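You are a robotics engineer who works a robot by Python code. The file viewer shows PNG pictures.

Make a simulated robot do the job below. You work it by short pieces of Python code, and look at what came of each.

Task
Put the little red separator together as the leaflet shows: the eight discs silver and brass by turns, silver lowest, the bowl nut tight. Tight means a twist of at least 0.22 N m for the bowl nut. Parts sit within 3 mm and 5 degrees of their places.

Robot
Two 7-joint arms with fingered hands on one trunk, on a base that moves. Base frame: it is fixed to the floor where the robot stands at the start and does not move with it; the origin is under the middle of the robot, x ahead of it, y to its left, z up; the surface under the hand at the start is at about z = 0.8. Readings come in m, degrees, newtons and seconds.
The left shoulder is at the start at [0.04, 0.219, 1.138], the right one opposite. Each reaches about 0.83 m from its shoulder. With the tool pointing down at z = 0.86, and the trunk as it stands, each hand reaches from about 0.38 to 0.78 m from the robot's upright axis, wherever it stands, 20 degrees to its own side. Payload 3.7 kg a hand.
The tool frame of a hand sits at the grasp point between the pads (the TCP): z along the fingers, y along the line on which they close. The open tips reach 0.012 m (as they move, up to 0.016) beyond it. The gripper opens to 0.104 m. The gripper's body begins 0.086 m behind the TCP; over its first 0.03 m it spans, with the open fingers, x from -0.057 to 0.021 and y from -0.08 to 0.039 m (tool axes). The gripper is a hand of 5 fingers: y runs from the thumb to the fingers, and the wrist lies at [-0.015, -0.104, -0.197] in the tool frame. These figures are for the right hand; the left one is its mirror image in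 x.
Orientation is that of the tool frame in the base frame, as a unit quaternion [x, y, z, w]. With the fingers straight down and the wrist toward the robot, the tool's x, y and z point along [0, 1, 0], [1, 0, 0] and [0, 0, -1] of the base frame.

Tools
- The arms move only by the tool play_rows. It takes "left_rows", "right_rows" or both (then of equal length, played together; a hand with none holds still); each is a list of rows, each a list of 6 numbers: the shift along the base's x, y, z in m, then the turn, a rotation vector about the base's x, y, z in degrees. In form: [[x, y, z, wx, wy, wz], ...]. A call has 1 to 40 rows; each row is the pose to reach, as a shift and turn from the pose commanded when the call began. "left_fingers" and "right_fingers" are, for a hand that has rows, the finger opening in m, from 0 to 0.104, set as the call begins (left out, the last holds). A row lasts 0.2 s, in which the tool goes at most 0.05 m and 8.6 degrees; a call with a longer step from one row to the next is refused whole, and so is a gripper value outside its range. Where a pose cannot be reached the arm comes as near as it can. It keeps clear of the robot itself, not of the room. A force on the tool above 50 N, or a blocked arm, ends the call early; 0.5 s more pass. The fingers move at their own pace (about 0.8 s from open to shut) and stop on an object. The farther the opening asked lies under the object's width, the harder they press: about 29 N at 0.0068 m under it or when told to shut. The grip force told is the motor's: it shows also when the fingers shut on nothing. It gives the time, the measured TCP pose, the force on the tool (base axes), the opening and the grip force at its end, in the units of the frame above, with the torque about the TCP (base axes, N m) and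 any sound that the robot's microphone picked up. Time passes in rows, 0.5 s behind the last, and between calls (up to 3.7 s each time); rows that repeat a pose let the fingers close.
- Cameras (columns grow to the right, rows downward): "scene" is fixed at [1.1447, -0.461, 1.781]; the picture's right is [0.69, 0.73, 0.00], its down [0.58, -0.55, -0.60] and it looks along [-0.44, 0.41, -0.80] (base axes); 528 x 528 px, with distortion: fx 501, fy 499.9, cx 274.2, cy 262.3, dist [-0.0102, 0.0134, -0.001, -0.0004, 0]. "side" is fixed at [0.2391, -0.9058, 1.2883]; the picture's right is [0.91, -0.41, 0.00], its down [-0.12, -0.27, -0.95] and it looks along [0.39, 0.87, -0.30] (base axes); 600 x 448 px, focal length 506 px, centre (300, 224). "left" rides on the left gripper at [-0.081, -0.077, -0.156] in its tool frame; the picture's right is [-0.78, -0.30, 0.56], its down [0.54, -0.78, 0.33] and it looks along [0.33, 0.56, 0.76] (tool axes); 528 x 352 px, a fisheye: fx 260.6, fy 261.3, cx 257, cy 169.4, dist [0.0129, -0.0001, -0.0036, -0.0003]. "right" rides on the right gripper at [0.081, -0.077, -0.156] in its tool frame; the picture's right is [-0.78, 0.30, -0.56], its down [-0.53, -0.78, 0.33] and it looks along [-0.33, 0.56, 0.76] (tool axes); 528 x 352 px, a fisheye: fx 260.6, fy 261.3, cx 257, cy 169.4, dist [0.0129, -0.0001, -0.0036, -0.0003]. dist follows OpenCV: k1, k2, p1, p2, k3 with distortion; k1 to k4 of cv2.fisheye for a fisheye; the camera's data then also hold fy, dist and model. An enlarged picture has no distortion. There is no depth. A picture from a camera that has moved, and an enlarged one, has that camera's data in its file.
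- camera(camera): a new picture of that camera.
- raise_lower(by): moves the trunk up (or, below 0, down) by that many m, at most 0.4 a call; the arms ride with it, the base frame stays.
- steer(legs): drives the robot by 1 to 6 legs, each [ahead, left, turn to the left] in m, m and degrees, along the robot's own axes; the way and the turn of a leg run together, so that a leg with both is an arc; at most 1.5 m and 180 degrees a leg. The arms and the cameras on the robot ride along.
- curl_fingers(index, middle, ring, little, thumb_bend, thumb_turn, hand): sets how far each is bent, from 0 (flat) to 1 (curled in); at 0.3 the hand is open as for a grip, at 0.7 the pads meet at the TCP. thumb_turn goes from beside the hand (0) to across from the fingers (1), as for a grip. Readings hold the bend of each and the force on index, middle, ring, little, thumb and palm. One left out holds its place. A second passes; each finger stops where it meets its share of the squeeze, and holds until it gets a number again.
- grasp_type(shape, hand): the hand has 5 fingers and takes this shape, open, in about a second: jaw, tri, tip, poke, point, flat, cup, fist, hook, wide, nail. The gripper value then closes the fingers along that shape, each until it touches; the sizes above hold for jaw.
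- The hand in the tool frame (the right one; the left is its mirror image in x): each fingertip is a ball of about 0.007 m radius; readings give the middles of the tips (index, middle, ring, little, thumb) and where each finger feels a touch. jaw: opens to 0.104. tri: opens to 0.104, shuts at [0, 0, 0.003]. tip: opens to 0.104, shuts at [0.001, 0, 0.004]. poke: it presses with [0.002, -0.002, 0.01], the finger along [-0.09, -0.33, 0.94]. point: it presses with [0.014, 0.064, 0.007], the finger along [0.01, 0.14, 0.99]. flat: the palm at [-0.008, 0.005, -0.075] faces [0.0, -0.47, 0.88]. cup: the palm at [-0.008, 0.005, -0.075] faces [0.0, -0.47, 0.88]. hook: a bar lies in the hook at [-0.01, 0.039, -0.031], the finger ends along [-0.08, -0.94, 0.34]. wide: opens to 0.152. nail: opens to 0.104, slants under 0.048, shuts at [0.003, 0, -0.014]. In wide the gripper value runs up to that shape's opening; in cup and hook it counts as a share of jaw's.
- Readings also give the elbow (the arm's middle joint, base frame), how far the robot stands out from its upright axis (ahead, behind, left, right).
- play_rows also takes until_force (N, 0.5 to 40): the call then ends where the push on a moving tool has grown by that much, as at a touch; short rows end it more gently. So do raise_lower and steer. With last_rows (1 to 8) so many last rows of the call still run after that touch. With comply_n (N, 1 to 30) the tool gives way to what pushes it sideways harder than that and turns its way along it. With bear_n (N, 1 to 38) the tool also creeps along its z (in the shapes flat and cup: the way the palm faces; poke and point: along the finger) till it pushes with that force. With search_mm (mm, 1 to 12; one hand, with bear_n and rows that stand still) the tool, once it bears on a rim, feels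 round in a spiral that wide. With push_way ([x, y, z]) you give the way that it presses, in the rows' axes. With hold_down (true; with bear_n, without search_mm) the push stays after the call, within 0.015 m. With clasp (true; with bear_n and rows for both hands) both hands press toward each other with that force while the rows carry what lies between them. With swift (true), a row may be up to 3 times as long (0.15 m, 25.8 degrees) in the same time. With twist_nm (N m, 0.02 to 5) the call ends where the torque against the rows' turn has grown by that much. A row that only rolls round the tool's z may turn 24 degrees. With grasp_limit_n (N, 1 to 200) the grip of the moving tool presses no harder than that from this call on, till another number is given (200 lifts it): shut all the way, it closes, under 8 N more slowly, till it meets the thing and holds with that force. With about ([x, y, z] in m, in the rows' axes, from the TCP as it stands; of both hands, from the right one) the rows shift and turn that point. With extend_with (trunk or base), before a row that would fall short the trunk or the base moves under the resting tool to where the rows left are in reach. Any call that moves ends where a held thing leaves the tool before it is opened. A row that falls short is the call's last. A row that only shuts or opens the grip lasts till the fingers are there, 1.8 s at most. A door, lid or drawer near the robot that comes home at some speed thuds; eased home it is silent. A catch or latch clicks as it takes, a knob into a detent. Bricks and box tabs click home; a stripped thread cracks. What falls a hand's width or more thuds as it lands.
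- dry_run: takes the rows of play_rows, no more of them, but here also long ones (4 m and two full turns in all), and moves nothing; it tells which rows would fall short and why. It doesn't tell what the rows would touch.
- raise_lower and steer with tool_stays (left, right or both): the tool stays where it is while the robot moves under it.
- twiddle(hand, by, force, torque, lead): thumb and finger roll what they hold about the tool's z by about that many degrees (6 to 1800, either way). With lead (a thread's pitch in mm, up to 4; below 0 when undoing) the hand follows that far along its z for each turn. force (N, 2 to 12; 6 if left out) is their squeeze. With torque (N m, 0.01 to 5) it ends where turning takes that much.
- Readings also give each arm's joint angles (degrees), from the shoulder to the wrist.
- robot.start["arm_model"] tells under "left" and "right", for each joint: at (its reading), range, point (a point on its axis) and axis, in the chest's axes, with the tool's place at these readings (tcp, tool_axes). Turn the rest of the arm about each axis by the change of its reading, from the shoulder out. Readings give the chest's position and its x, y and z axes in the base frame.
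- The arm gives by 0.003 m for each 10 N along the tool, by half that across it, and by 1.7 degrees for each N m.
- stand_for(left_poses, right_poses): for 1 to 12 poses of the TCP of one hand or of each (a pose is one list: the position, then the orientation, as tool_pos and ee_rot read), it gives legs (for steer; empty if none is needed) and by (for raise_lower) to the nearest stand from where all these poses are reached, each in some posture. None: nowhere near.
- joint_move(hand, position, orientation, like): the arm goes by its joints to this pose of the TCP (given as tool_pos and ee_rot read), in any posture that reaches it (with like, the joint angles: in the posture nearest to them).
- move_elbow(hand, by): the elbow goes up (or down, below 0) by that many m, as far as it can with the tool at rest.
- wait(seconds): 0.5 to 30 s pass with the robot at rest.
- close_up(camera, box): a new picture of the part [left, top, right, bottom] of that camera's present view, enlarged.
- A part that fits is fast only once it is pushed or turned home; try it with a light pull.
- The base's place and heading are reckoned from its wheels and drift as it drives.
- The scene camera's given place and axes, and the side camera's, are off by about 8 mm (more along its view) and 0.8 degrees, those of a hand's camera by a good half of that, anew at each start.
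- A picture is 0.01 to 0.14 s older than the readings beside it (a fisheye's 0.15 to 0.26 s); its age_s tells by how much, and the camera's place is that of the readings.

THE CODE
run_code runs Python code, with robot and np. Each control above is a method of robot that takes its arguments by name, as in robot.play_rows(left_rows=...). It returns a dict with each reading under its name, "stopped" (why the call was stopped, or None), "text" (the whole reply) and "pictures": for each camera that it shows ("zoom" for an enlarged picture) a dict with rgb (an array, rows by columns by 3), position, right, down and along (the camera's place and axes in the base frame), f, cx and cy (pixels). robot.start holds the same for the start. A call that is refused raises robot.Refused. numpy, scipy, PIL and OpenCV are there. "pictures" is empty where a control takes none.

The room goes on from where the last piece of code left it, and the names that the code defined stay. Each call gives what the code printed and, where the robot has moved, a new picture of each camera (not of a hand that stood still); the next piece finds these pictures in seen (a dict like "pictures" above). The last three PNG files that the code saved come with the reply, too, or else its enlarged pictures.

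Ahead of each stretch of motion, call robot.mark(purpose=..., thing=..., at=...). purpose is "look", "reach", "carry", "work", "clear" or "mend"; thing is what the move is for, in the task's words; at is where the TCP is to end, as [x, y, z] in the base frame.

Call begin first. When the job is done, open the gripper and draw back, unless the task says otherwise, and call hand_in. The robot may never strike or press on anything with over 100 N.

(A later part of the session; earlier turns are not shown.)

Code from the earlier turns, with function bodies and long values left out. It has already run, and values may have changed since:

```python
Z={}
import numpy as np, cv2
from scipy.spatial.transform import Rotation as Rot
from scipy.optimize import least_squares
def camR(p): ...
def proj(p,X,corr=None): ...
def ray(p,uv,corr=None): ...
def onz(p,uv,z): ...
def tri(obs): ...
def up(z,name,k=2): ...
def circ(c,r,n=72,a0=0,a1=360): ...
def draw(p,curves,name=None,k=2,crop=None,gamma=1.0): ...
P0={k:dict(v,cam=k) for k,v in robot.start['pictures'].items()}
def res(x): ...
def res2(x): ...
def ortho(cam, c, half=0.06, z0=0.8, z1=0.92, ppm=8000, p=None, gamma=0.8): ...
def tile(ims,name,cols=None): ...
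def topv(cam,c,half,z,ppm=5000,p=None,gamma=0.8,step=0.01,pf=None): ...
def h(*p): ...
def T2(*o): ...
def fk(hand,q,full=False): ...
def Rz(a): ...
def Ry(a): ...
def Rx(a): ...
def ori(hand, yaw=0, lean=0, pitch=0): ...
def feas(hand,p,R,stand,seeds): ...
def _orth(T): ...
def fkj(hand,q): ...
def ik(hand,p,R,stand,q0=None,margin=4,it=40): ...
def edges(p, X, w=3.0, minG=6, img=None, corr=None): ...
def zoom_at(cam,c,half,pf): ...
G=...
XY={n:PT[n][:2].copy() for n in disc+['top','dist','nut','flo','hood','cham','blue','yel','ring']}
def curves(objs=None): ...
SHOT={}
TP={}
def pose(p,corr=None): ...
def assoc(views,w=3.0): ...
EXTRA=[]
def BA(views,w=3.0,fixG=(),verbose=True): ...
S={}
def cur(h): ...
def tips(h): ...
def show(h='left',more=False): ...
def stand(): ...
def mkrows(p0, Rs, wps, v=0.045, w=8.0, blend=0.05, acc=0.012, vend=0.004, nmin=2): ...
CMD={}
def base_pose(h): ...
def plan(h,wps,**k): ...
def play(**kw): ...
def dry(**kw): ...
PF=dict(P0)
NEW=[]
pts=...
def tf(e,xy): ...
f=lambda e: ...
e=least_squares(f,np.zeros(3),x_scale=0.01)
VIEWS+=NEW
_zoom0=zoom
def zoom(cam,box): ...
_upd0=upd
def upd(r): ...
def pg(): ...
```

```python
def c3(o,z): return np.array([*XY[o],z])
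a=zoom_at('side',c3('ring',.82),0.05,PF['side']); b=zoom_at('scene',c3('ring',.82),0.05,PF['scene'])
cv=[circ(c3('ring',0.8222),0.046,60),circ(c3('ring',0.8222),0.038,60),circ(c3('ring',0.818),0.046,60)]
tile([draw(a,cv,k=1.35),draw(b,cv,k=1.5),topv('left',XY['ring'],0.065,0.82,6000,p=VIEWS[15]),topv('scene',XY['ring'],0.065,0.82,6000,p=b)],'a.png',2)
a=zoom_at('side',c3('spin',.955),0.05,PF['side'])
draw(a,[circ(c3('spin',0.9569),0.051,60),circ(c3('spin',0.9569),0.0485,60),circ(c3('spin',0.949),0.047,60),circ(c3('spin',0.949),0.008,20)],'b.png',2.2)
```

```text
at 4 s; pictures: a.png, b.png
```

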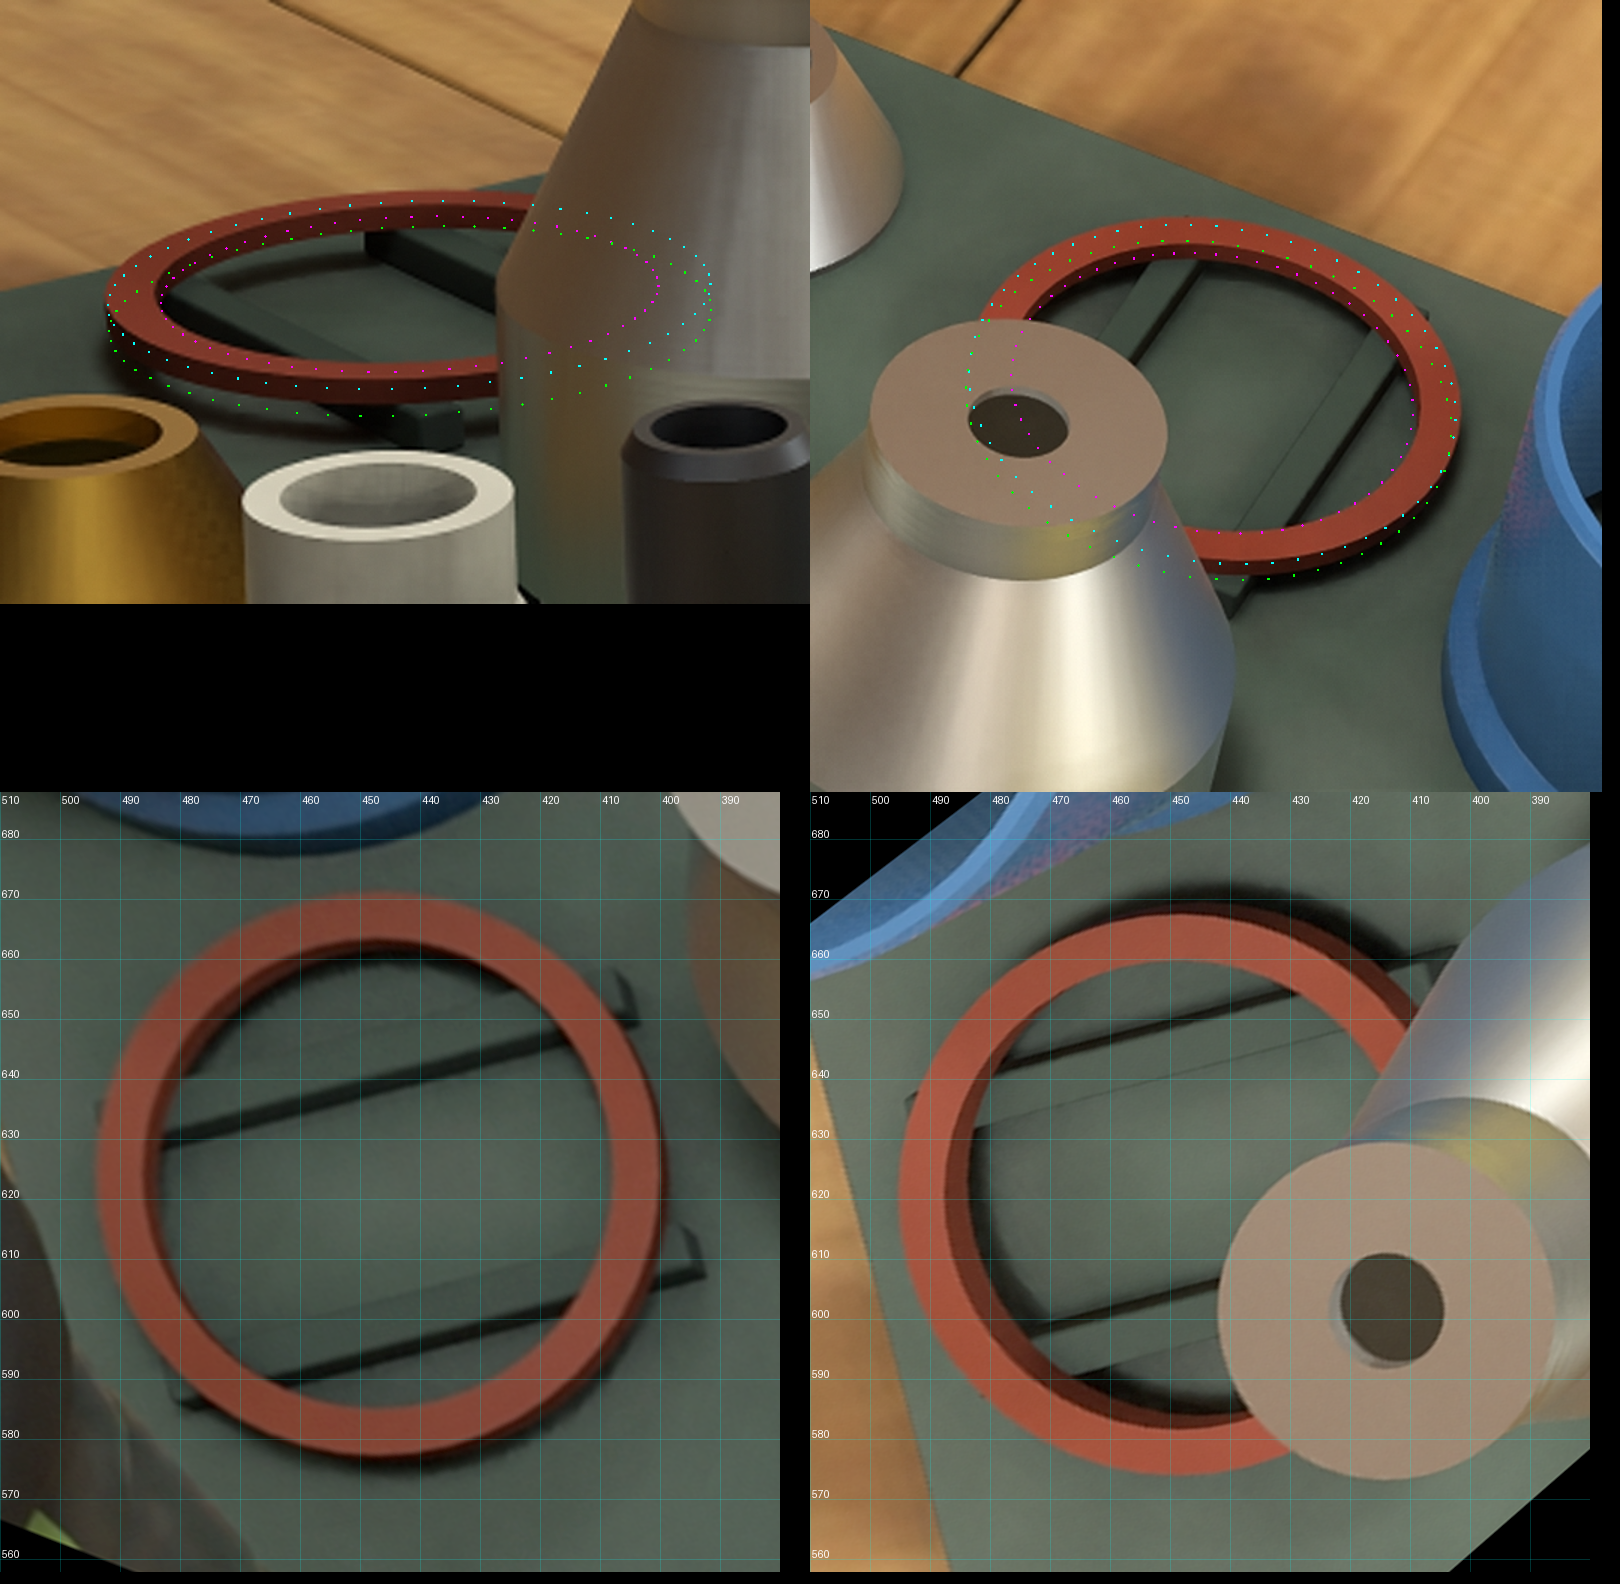

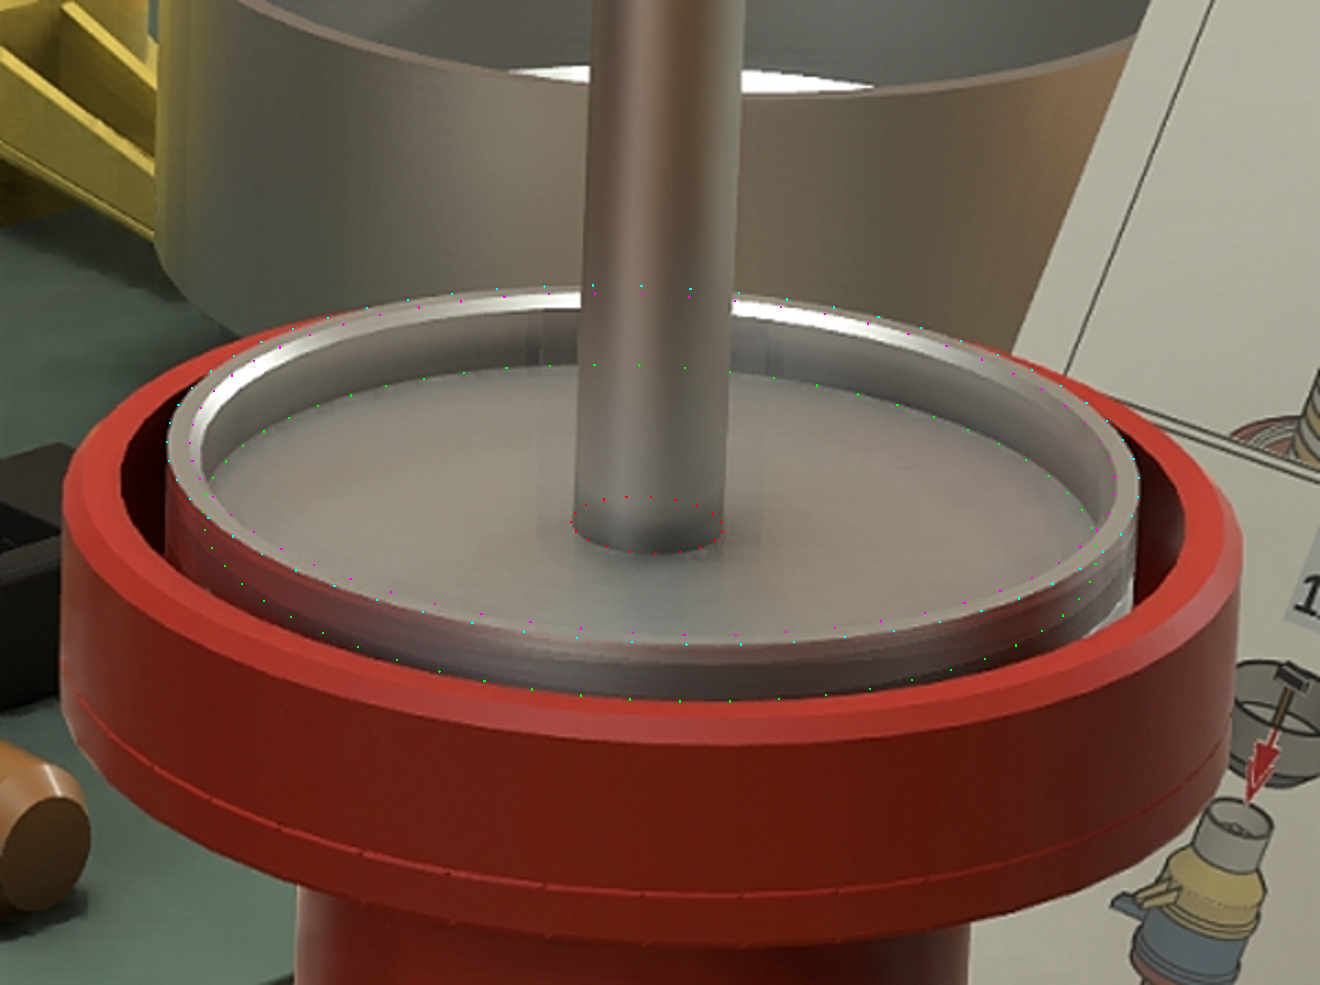

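```python
robot.mark(purpose='reach',thing='rubber ring',at=[0.623,0.445,0.826])
r=upd(robot.grasp_type(shape='tip',hand='left')); show('left',True)
p,R=cur('left')
a=zoom_at('side',p+[0,0,0.03],0.09,PF['side']); b=zoom_at('scene',p+[0,0,0.04],0.09,PF['scene']); c=zoom('left',[130,100,330,330])
T=tips('left')
def ball(p,c,r=0.007,n=24):
    t,_=pose(p); d=(c-t)/np.linalg.norm(c-t); u=np.cross(d,[0,0,1.]); u/=np.linalg.norm(u); v=np.cross(d,u); a=np.linspace(0,2*np.pi,n)
    return c+r*(np.cos(a)[:,None]*u+np.sin(a)[:,None]*v)
draw(a,[ball(a,t) for t in T],'a.png',2); draw(b,[ball(b,t) for t in T],'b.png',2); draw(c,[ball(c,t) for t in T],'c.png',2)
```

```text
t 4.5 stop None left pos [0.6513 0.0587 1.2631] F [-0.1, 0.1, 0.0] M [0.01, 0.01, -0.01] w 0.0975 g 0.1 ff [0.1, 0.1, 0.1, 0.1, 0.0, 0.0] q [100.1, 44.6, -52.9, 98.2, 72.9, -109.1, 44.5]
  tips [[0.0003, 0.0589, 0.0012], [0.0096, -0.0049, -0.0429], [0.0244, -0.0076, -0.0519], [0.0361, -0.0089, -0.0574], [0.0005, -0.0587, 0.0013]] bend [0.31, 0.9, 0.93, 0.93, 0.33, 0.97] R [[0.367, 0.93, -0.002], [0.93, -0.367, -0.001], [-0.002, -0.001, -1.0]] elbow [0.5177, 0.3227, 1.2623] chest [0.1108, 0.0207, 1.208]
at 6 s; pictures: scene, left, side, a.png, b.png, c.png
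```

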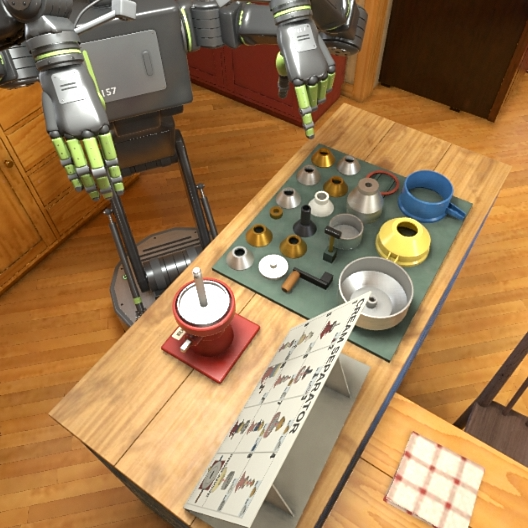

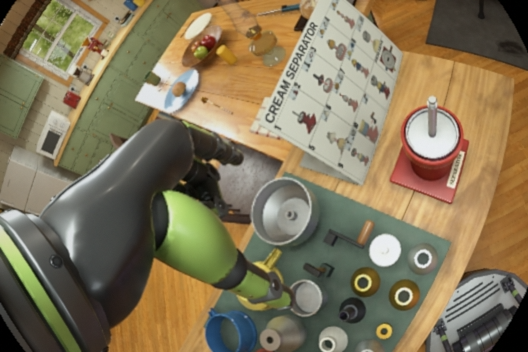

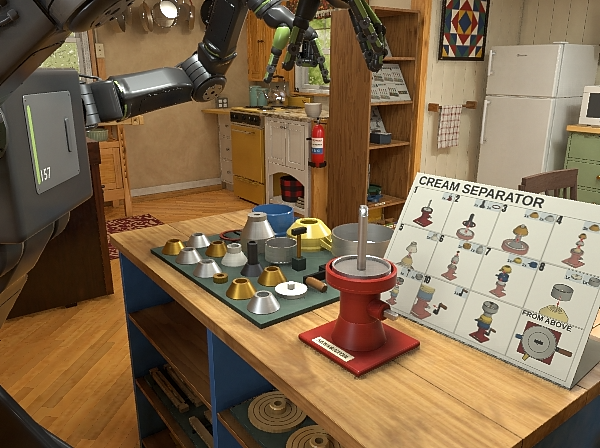

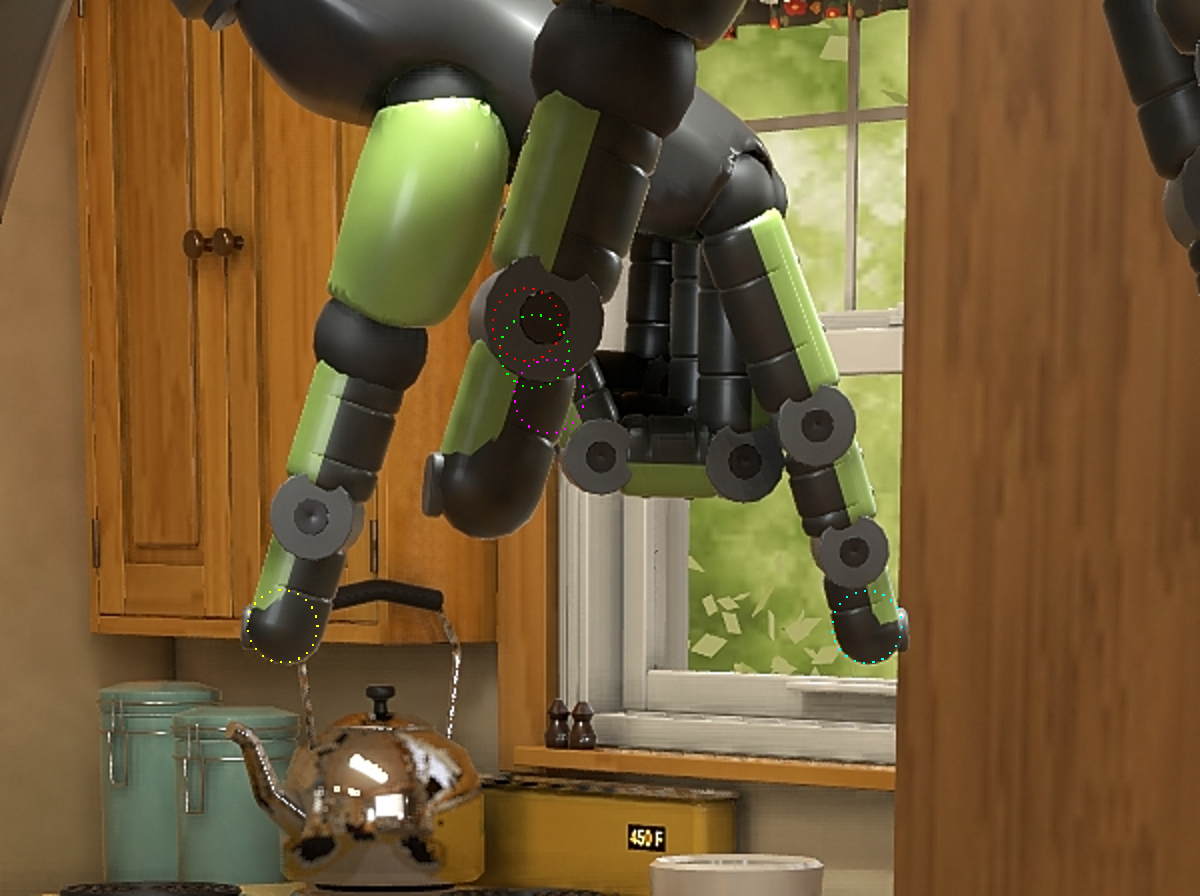

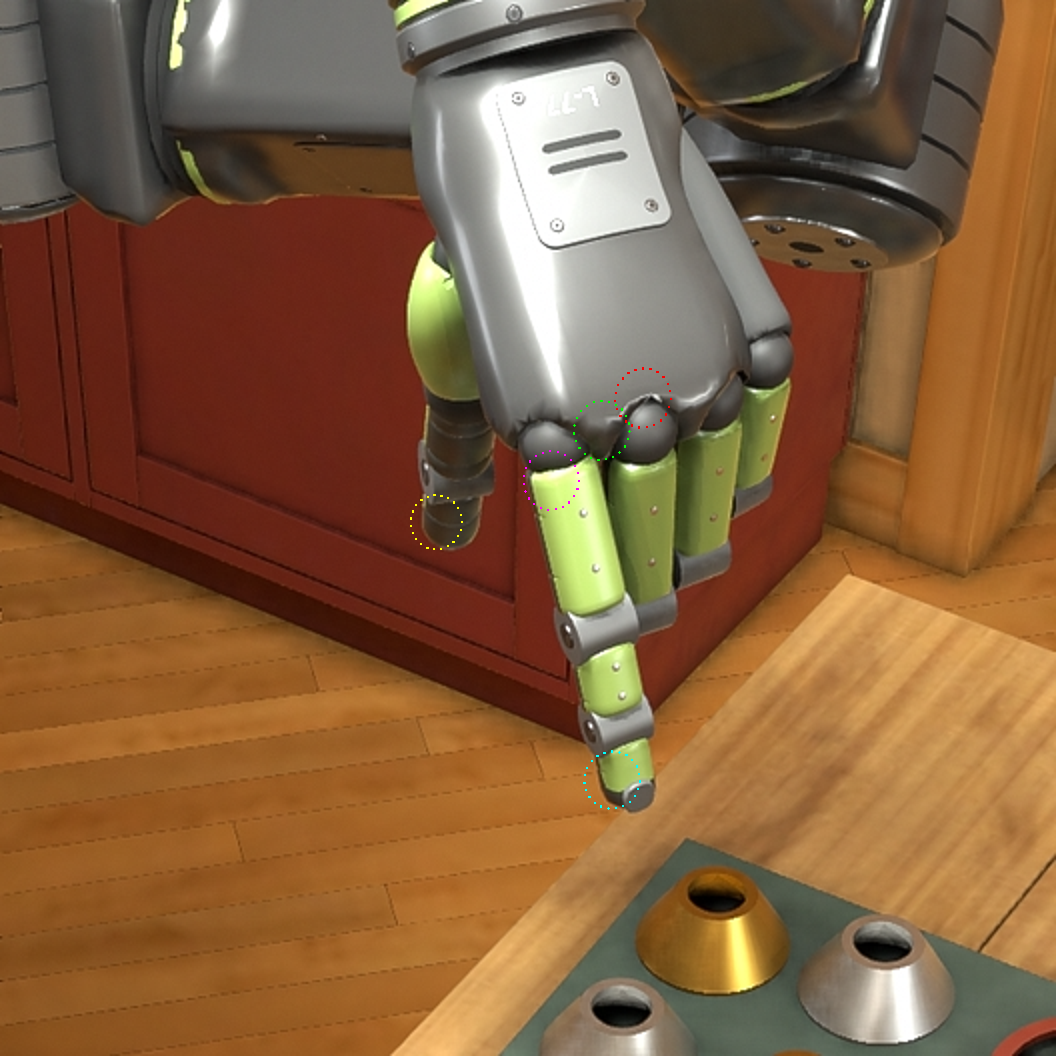

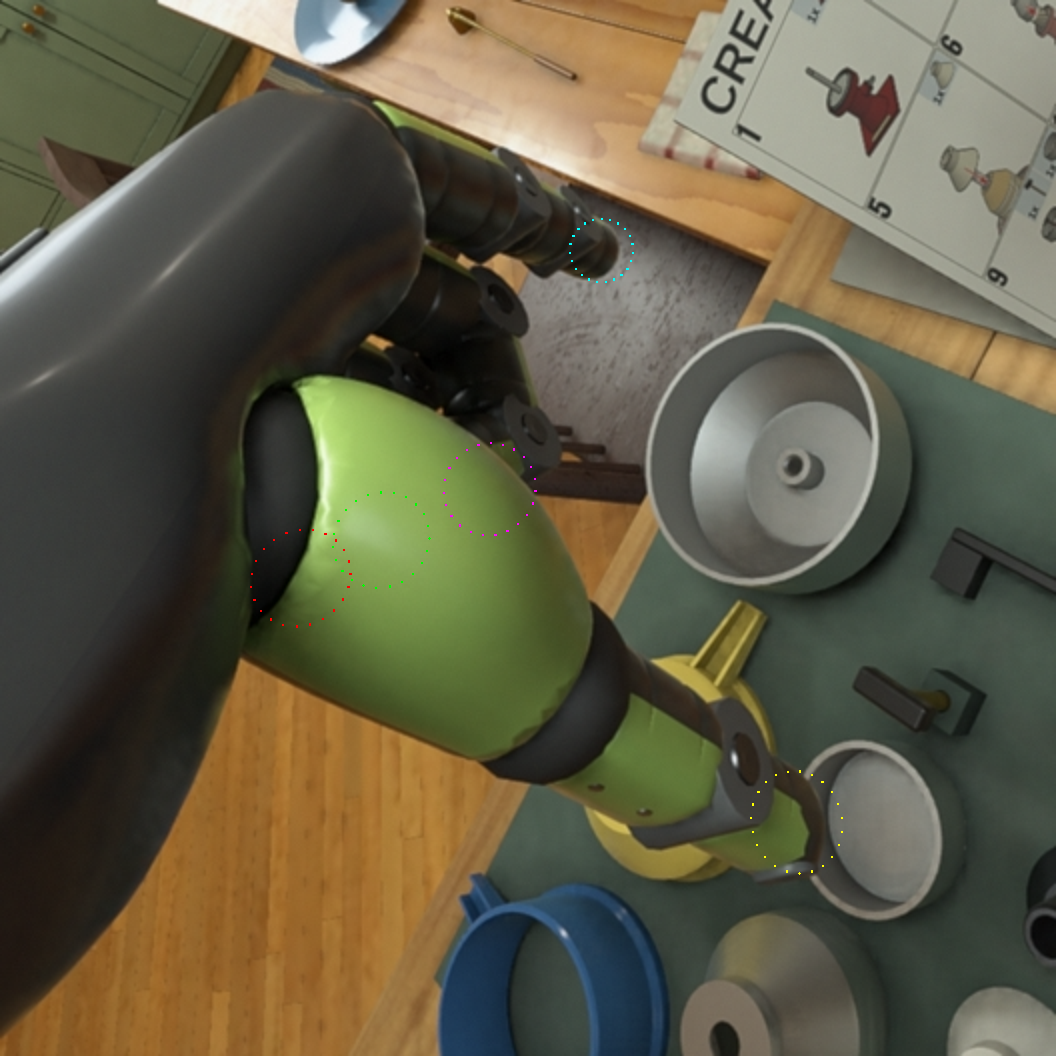

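```python
TIPOBS=[]
for v,uvs in [(a,[(868,627),(283,625)]),(b,[(626,782),(450,522)]),(c,[(588,249),(783,820)])]:
    for X,uv in zip([T[0],T[4]],uvs): TIPOBS.append((v,X.copy(),(np.array(uv)+0.5)/2-0.5))
def tipres():
    r=[]
    for v,X,uv in TIPOBS:
        t,_=pose(v); s=v['f']/np.linalg.norm(X-t)*0.0005
        r+=list((proj(v,X)-uv)/s*1.5)
    return r
EXTRA[:]=[tipres]
BA(VIEWS,2.0); print(np.round(tipres(),1)); pg()
Rr=ori('left',50,30)
L=plan('left',[((*XY['ring'],0.99),Rr,0.09),((*XY['ring'],0.875),Rr)])
Rp=plan('right',[((0.44,-0.50,1.29),ori('right',-42,0))],v=0.03)
n=len(L); Rp+= [Rp[-1]]*(n-len(Rp)); print(n)
dry(left_rows=L,right_rows=Rp)
```

```text
n 8047 median 0.106 per view [0.14, 0.15, 0.12, 0.08, 0.09, 0.14, 0.14, 0.09, 0.11, 0.07, 0.14, 0.2, 0.07, 0.15, 0.08, 0.07, 0.18, 0.25, 0.15, 0.11, 0.17, 0.15, 0.1, 0.09, 0.07, 0.13, 0.13, 0.11]
scene [-1.6 -7.8 -7.7] [-0.13  0.03  0.5 ]
side [-5.5  4.  -2. ] [ 0.15 -0.37 -0.25]
left [2.3 0.  1.1] [ 0.28  0.05 -0.07]
right [ 1.7  3.6 -0.1] [-0.21  0.3  -0.39]
T 0 [-0.86 -0.88  0.37  0.05  0.03  0.04]
shot left0 [ 0.39  0.03 -0.16 -0.01  0.07  0.05]
shot right0 [-0.38 -0.03  0.16  0.05 -0.01 -0.03]
shot left1 [-0.22 -0.55  0.54 -0.06 -0.13 -0.07]
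shot right1 [ 0.3  -0.16 -0.17 -0.07  0.04  0.03]
[ 1.2 -0.2  1.7  0.8 -0.4 -1.8 -1.8 -0.6  1.7  1.8 -1.6 -0.3]
{'dz': 843.1, 'dro': 18.0, 'dri': 12.9, 'tz': 858.0, 'tro': 18.0, 'tri': 12.9, 'hz': 910.9, 'hro': 25.4, 'hri': 8.6, 'cz': 862.0, 'cro': 41.9, 'cri': 38.3, 'fz': 826.0, 'fr': 34.9, 'yz': 880.0, 'yr': 25.6, 'kz': 899.0, 'kro': 79.7, 'kri': 76.1, 'bz': 881.9, 'br': 57.7, 'rz': 825.1, 'rro': 46.4, 'rri': 38.8, 'nz': 828.1, 'nro': 16.8, 'nri': 8.1, 'sz': 891.0, 'sr': 8.4, 'lz': 957.8, 'lr': 50.9, 'oz': 953.2, 'orr': 55.7, 'pz': 1063.6, 'pr': 6.0}
{'d1': [439.0, 401.3], 'd2': [510.2, 430.0], 'd3': [460.5, 319.3], 'd4': [542.5, 340.8], 'd5': [484.0, 217.5], 'd6': [524.9, 73.2], 'd7': [610.4, 110.7], 'd8': [546.4, -8.9], 'top': [564.0, 258.7], 'dist': [585.5, 176.7], 'nut': [500.4, 156.2], 'flo': [624.1, 29.5], 'hood': [650.5, 330.3], 'cham': [678.2, 224.2], 'blue': [744.6, 463.3], 'yel': [793.6, 310.4], 'ring': [621.4, 441.3], 'tank': [854.2, 115.5], 'spin': [663.6, -196.0]}
18
every row is in reach
left fingertips at the last pose, as now bent (base frame): [[0.659, 0.486, 0.875], [0.595, 0.46, 0.913], [0.579, 0.468, 0.911], [0.568, 0.476, 0.912], [0.583, 0.395, 0.875]]
right fingertips at the last pose, as now bent (base frame): [[0.485, -0.535, 1.288], [0.474, -0.548, 1.287], [0.463, -0.561, 1.291], [0.451, -0.571, 1.31], [0.394, -0.461, 1.289]]
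at 8 s; pictures: scene, side
```

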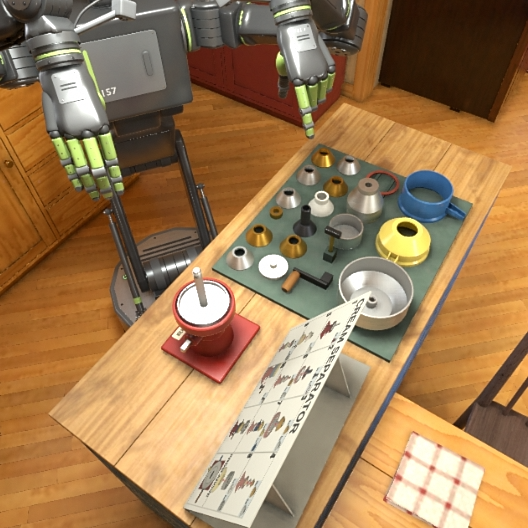

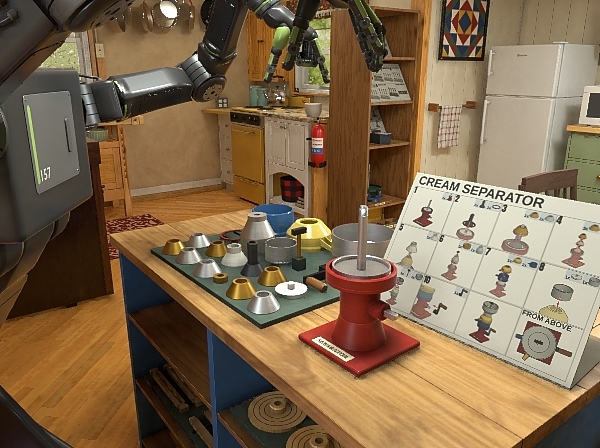

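```python
robot.mark(purpose='reach',thing='rubber ring',at=[*XY['ring'],0.875])
r=play(left_rows=L,right_rows=Rp,left_fingers=0.104); show('left',True); show('right')
print('cmd err',((cur('left')[0]-CMD['left'][0])*1e3).round(1),np.degrees(Rot.from_matrix(cur('left')[1]@CMD['left'][1].T).as_rotvec()).round(2))
```

```text
>> left joints allow a turn about the tool's z of: [140.0, -130.0] | right joints allow a turn about the tool's z of: [90.0, -30.0]
t 13.8 stop None left pos [0.6212 0.4433 0.8775] F [0.5, -0.3, 0.0] M [0.03, 0.01, -0.01] w 0.0975 g 0.1 ff [0.1, 0.0, 0.1, 0.1, 0.0, 0.0] q [82.2, 110.2, -119.9, 112.9, 14.5, -34.7, 134.6]
  tips [[0.0003, 0.0589, 0.0012], [0.0084, -0.0034, -0.047], [0.0246, -0.0073, -0.0555], [0.0358, -0.0076, -0.0624], [-0.0005, -0.0595, 0.0018]] bend [0.31, 0.93, 0.95, 0.96, 0.3, 0.97] R [[-0.664, 0.644, 0.38], [0.557, 0.765, -0.323], [-0.499, -0.003, -0.867]] elbow [0.2464, 0.5297, 1.2129] chest [0.1082, 0.0229, 1.2101]
t 13.8 stop None right pos [ 0.4378 -0.5002  1.2891] F [0.4, 0.1, 0.6] M [0.01, 0.03, -0.01] w 0.1037 g 0.1 ff [0.0, 0.0, 0.1, 0.0, 0.0, 0.0] q [125.7, 57.3, -86.6, 87.9, -100.5, 99.8, -134.0]
cmd err [-0.2  2.   2.5] [-0.09  0.18 -0.11]
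at 14 s; pictures: scene, right, left, side
```

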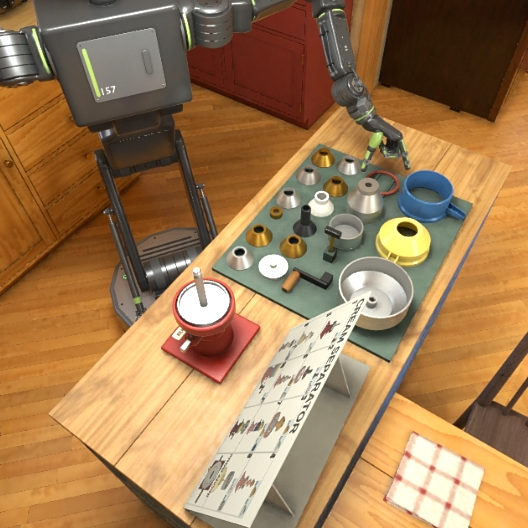

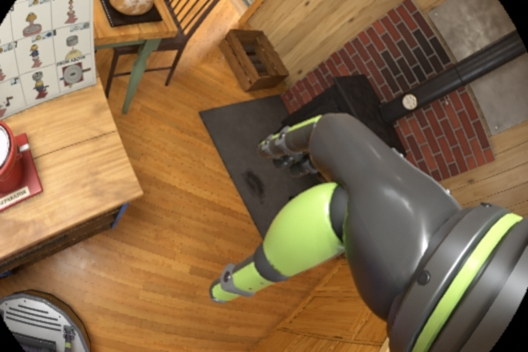

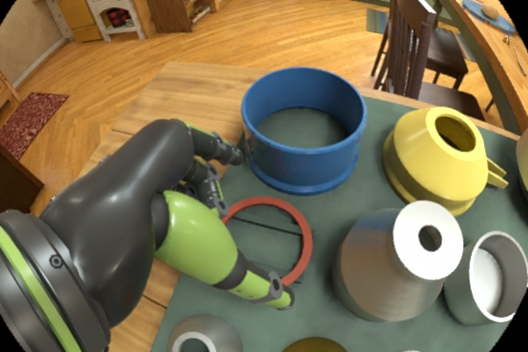

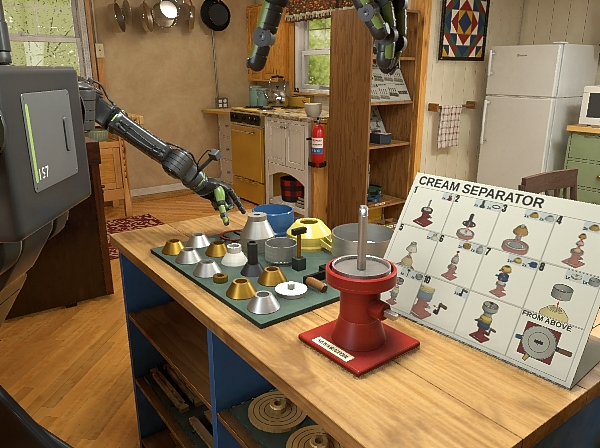

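```python
r=robot.camera(camera='left'); print(r.keys(), r['text']); 
lp=dict(r['pictures']['left'],cam='left'); print(lp['position'],PF['left']['position'],seen['left']['position'])
NEW=[zoom('left',b) for b in [[215,180,330,300],[235,60,375,200],[325,190,470,330],[380,100,515,220],[440,220,528,330],[160,295,250,352]]]
tile([draw(v,curves(),k=1) for v in NEW[:6]],'a.png',3)
T=tips('left'); p,R=cur('left')
a=zoom_at('side',p,0.06,PF['side']); b=zoom_at('scene',p,0.06,PF['scene'])
tile([draw(a,[ball(a,t) for t in T[[0,4]]],k=1.3),draw(b,[ball(b,t) for t in T[[0,4]]],k=1.5)],'b.png')
```

```text
dict_keys(['stopped', 'text', 'taken', 'pictures']) taken
[0.5648 0.3898 1.0516] [0.417  0.1544 1.3488] [0.5648 0.3897 1.0517]
at 21 s; pictures: a.png, b.png
```

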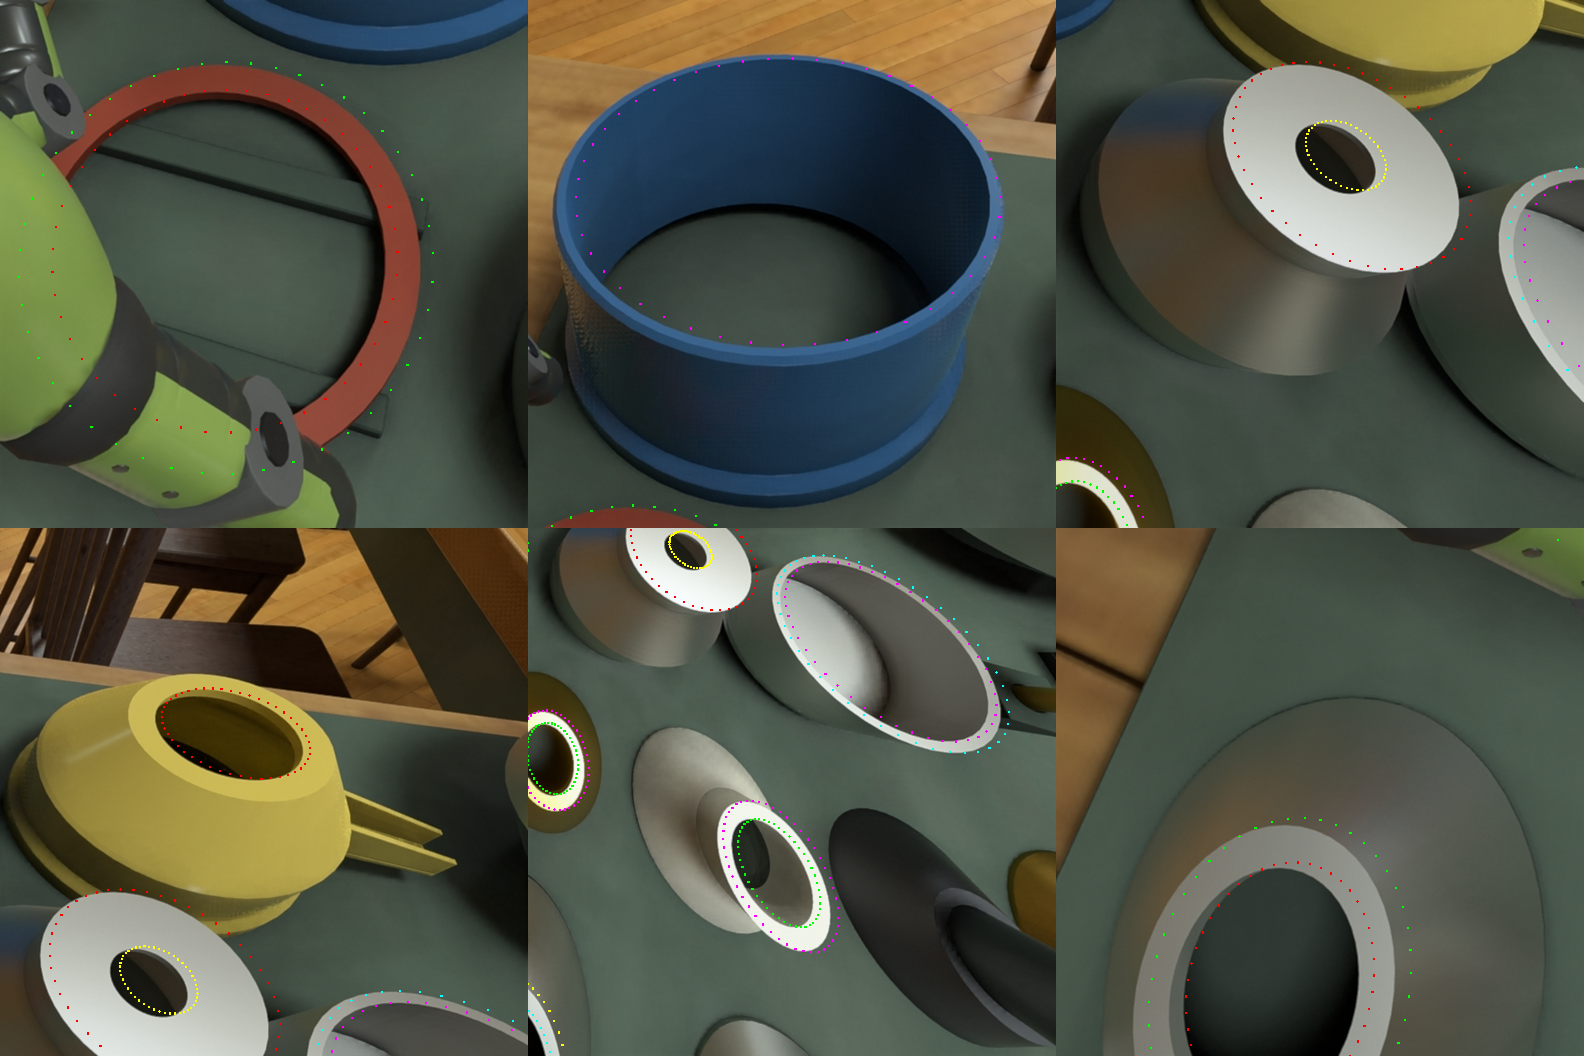

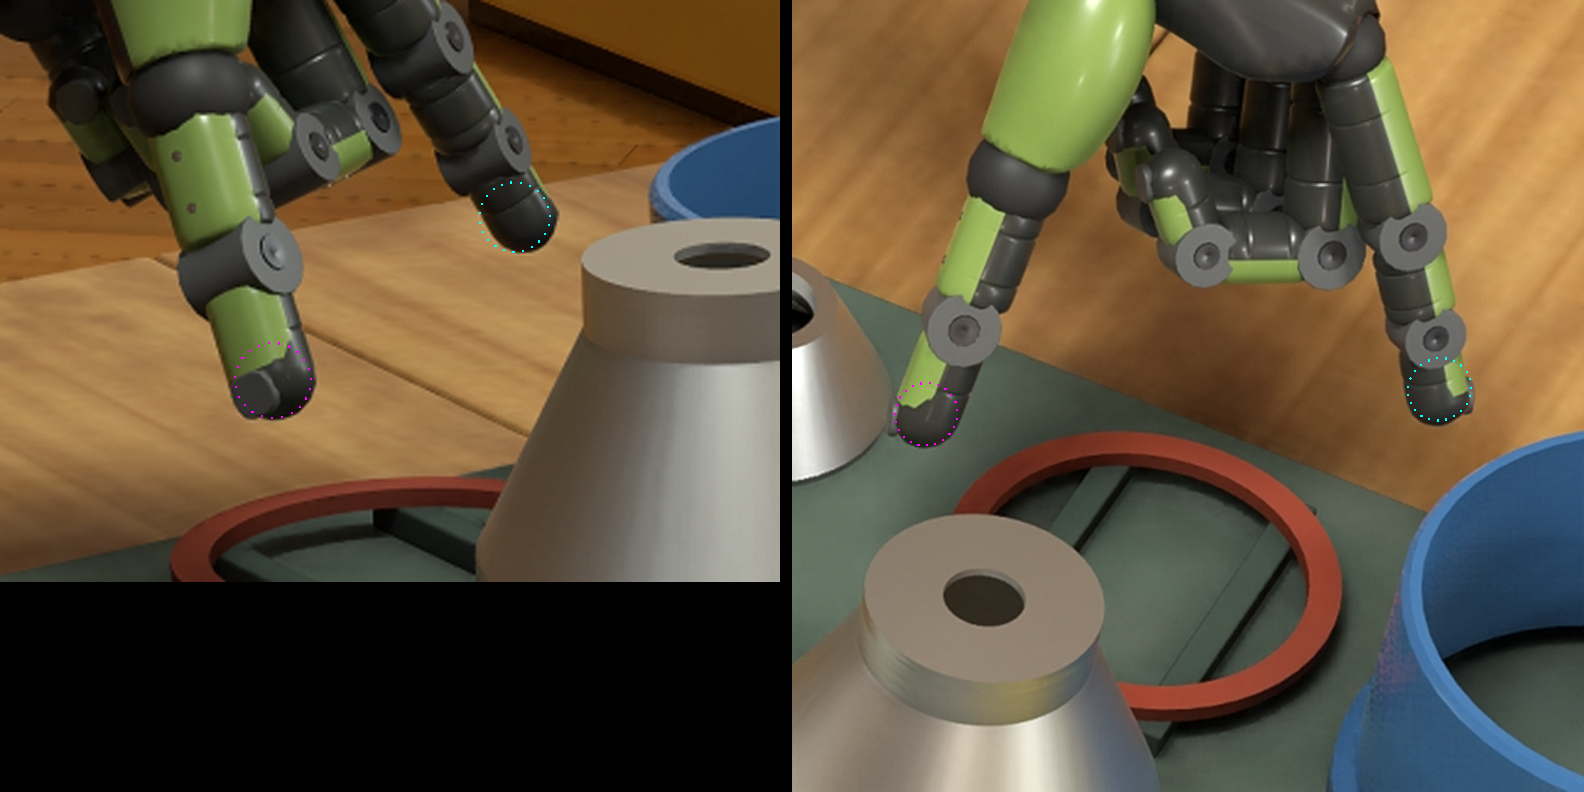

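```python
CT={}
for h in('left','right'):
    p0=np.array(robot.start[h+'_tool_pos']); Q=Rot.from_quat(robot.start[h+'_ee_rot']).as_matrix()
    CT[h]=(Q.T@(P0[h]['position']-p0),Q.T@camR(P0[h])); print(h,CT[h][0].round(4))
def toolof(pic):
    h=pic['cam']; R=camR(pic)@CT[h][1].T; return np.array(pic['position'])-R@CT[h][0],R
def now(h='left'):
    r=robot.camera(camera=h); PF[h]=dict(r['pictures'][h],cam=h); p,R=toolof(PF[h])
    S[h+'_tool_pos']=list(p); S[h+'_ee_rot']=list(Rot.from_matrix(R).as_quat()); return p,R
p,R=now(); print(p.round(4),((p-CMD['left'][0])*1e3).round(1),np.degrees(Rot.from_matrix(R@CMD['left'][1].T).as_rotvec()).round(2))
def align(full,objs,ws=(5,3,1.5)):
    # fit only this shot's pose on the whole picture
    sid=full['shot']; SHOT.setdefault(sid,np.zeros(6)); full['objs']=objs
    for w in ws:
        rec=assoc([full],w)[0]
        X=np.concatenate([np.stack([XY[o][0]+G[rk]*c,XY[o][1]+G[rk]*s,G[zk]+0*c],1) for o,zk,rk,c,s,e,N in rec]); E=np.concatenate([r[5] for r in rec]); N=np.concatenate([r[6] for r in rec])
        def f(e):
            SHOT[sid]=e; return np.r_[((proj(full,X)-E)*N).sum(1),e[:3]/0.004,e[3:]/0.01]
        s=least_squares(f,SHOT[sid],loss='cauchy',f_scale=w/4,x_scale=0.002); SHOT[sid]=s.x
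    print('align',(s.x*[1e3,1e3,1e3,57.3,57.3,57.3]).round(2),np.median(np.abs(s.fun)).round(2))
full=dict(PF['left'],shot='left2'); align(full,['hood','yel','blue','cham','d2','ring'])
for v in NEW: v['shot']='left2'
VIEWS+=NEW
T=tips('left')
tile([draw(a,[ball(a,t) for t in T[[0,4]]],k=1.3),draw(b,[ball(b,t) for t in T[[0,4]]],k=1.5)],'b.png')
for v,k,uvs in [(a,1.3,[(520,216),(276,382)]),(b,1.5,[(1437-792,394),(927-792,416)])]:
    for X,uv in zip([T[0],T[4]],uvs): TIPOBS.append((v,X.copy(),(np.array(uv)+0.5)/k-0.5))
BA(VIEWS,2.5); BA(VIEWS,2.0,verbose=False); print(np.round(tipres(),1)); pg()
```

```text
left [-0.0801 -0.077  -0.1543]
right [ 0.0801 -0.077  -0.1554]
[0.6199 0.4438 0.8779] [-1.6  2.4  2.9] [-0.1   0.05  0.24]
align [ 2.78 -1.1   0.07 -0.23  0.23 -0.19] 0.17
n 8658 median 0.107 per view [0.13, 0.14, 0.13, 0.07, 0.08, 0.14, 0.13, 0.09, 0.11, 0.08, 0.15, 0.15, 0.08, 0.15, 0.09, 0.08, 0.21, 0.18, 0.15, 0.11, 0.09, 0.11, 0.1, 0.11, 0.08, 0.09, 0.12, 0.11, 0.1, 0.1, 0.1, 0.07, 0.1, 0.36]
scene [ 2.  -7.  -8.4] [-0.11 -0.1   0.3 ]
side [-0.4  3.9 -1.6] [ 0.15 -0.62 -0.3 ]
left [ 2.4 -0.6  0.9] [ 0.11 -0.01 -0.23]
right [2.2 2.7 0.2] [-0.07  0.2  -0.59]
T 0 [-1.19 -1.36  0.42  0.04  0.03  0.02]
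shot left0 [ 0.4   0.19 -0.1  -0.01  0.04  0.07]
shot right0 [-0.4  -0.2   0.1   0.05 -0.   -0.05]
shot left1 [-0.1  -0.16  0.66 -0.06 -0.17 -0.01]
shot right1 [ 0.39 -0.02 -0.1  -0.07  0.03  0.06]
shot left2 [ 0.26 -0.6   0.08 -0.06  0.02 -0.07]
[ 1.8  0.6  2.4  1.6 -2.4 -0.2 -2.   0.8  2.2  1.5 -2.3 -0.5 -1.2 -0.3
  0.6 -1.4  2.3 -2.6  0.  -0.1]
{'dz': 843.1, 'dro': 18.0, 'dri': 12.9, 'tz': 858.1, 'tro': 18.0, 'tri': 12.9, 'hz': 911.0, 'hro': 25.5, 'hri': 8.7, 'cz': 862.0, 'cro': 42.0, 'cri': 38.3, 'fz': 826.0, 'fr': 35.0, 'yz': 880.1, 'yr': 25.6, 'kz': 899.1, 'kro': 79.8, 'kri': 76.2, 'bz': 882.0, 'br': 57.8, 'rz': 825.1, 'rro': 46.4, 'rri': 38.8, 'nz': 828.1, 'nro': 16.8, 'nri': 8.1, 'sz': 891.0, 'sr': 8.4, 'lz': 957.8, 'lr': 51.0, 'oz': 953.8, 'orr': 55.7, 'pz': 1063.7, 'pr': 6.0}
{'d1': [437.1, 401.4], 'd2': [508.3, 430.4], 'd3': [459.0, 319.4], 'd4': [541.1, 341.3], 'd5': [483.1, 217.6], 'd6': [524.8, 73.3], 'd7': [610.2, 111.3], 'd8': [546.7, -8.7], 'top': [563.0, 259.2], 'dist': [584.9, 177.2], 'nut': [499.8, 156.3], 'flo': [624.2, 30.1], 'hood': [649.2, 331.3], 'cham': [677.5, 225.2], 'blue': [742.7, 465.0], 'yel': [792.5, 312.1], 'ring': [619.5, 442.4], 'tank': [854.1, 117.3], 'spin': [664.9, -195.5]}
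at 23 s; pictures: b.png
```

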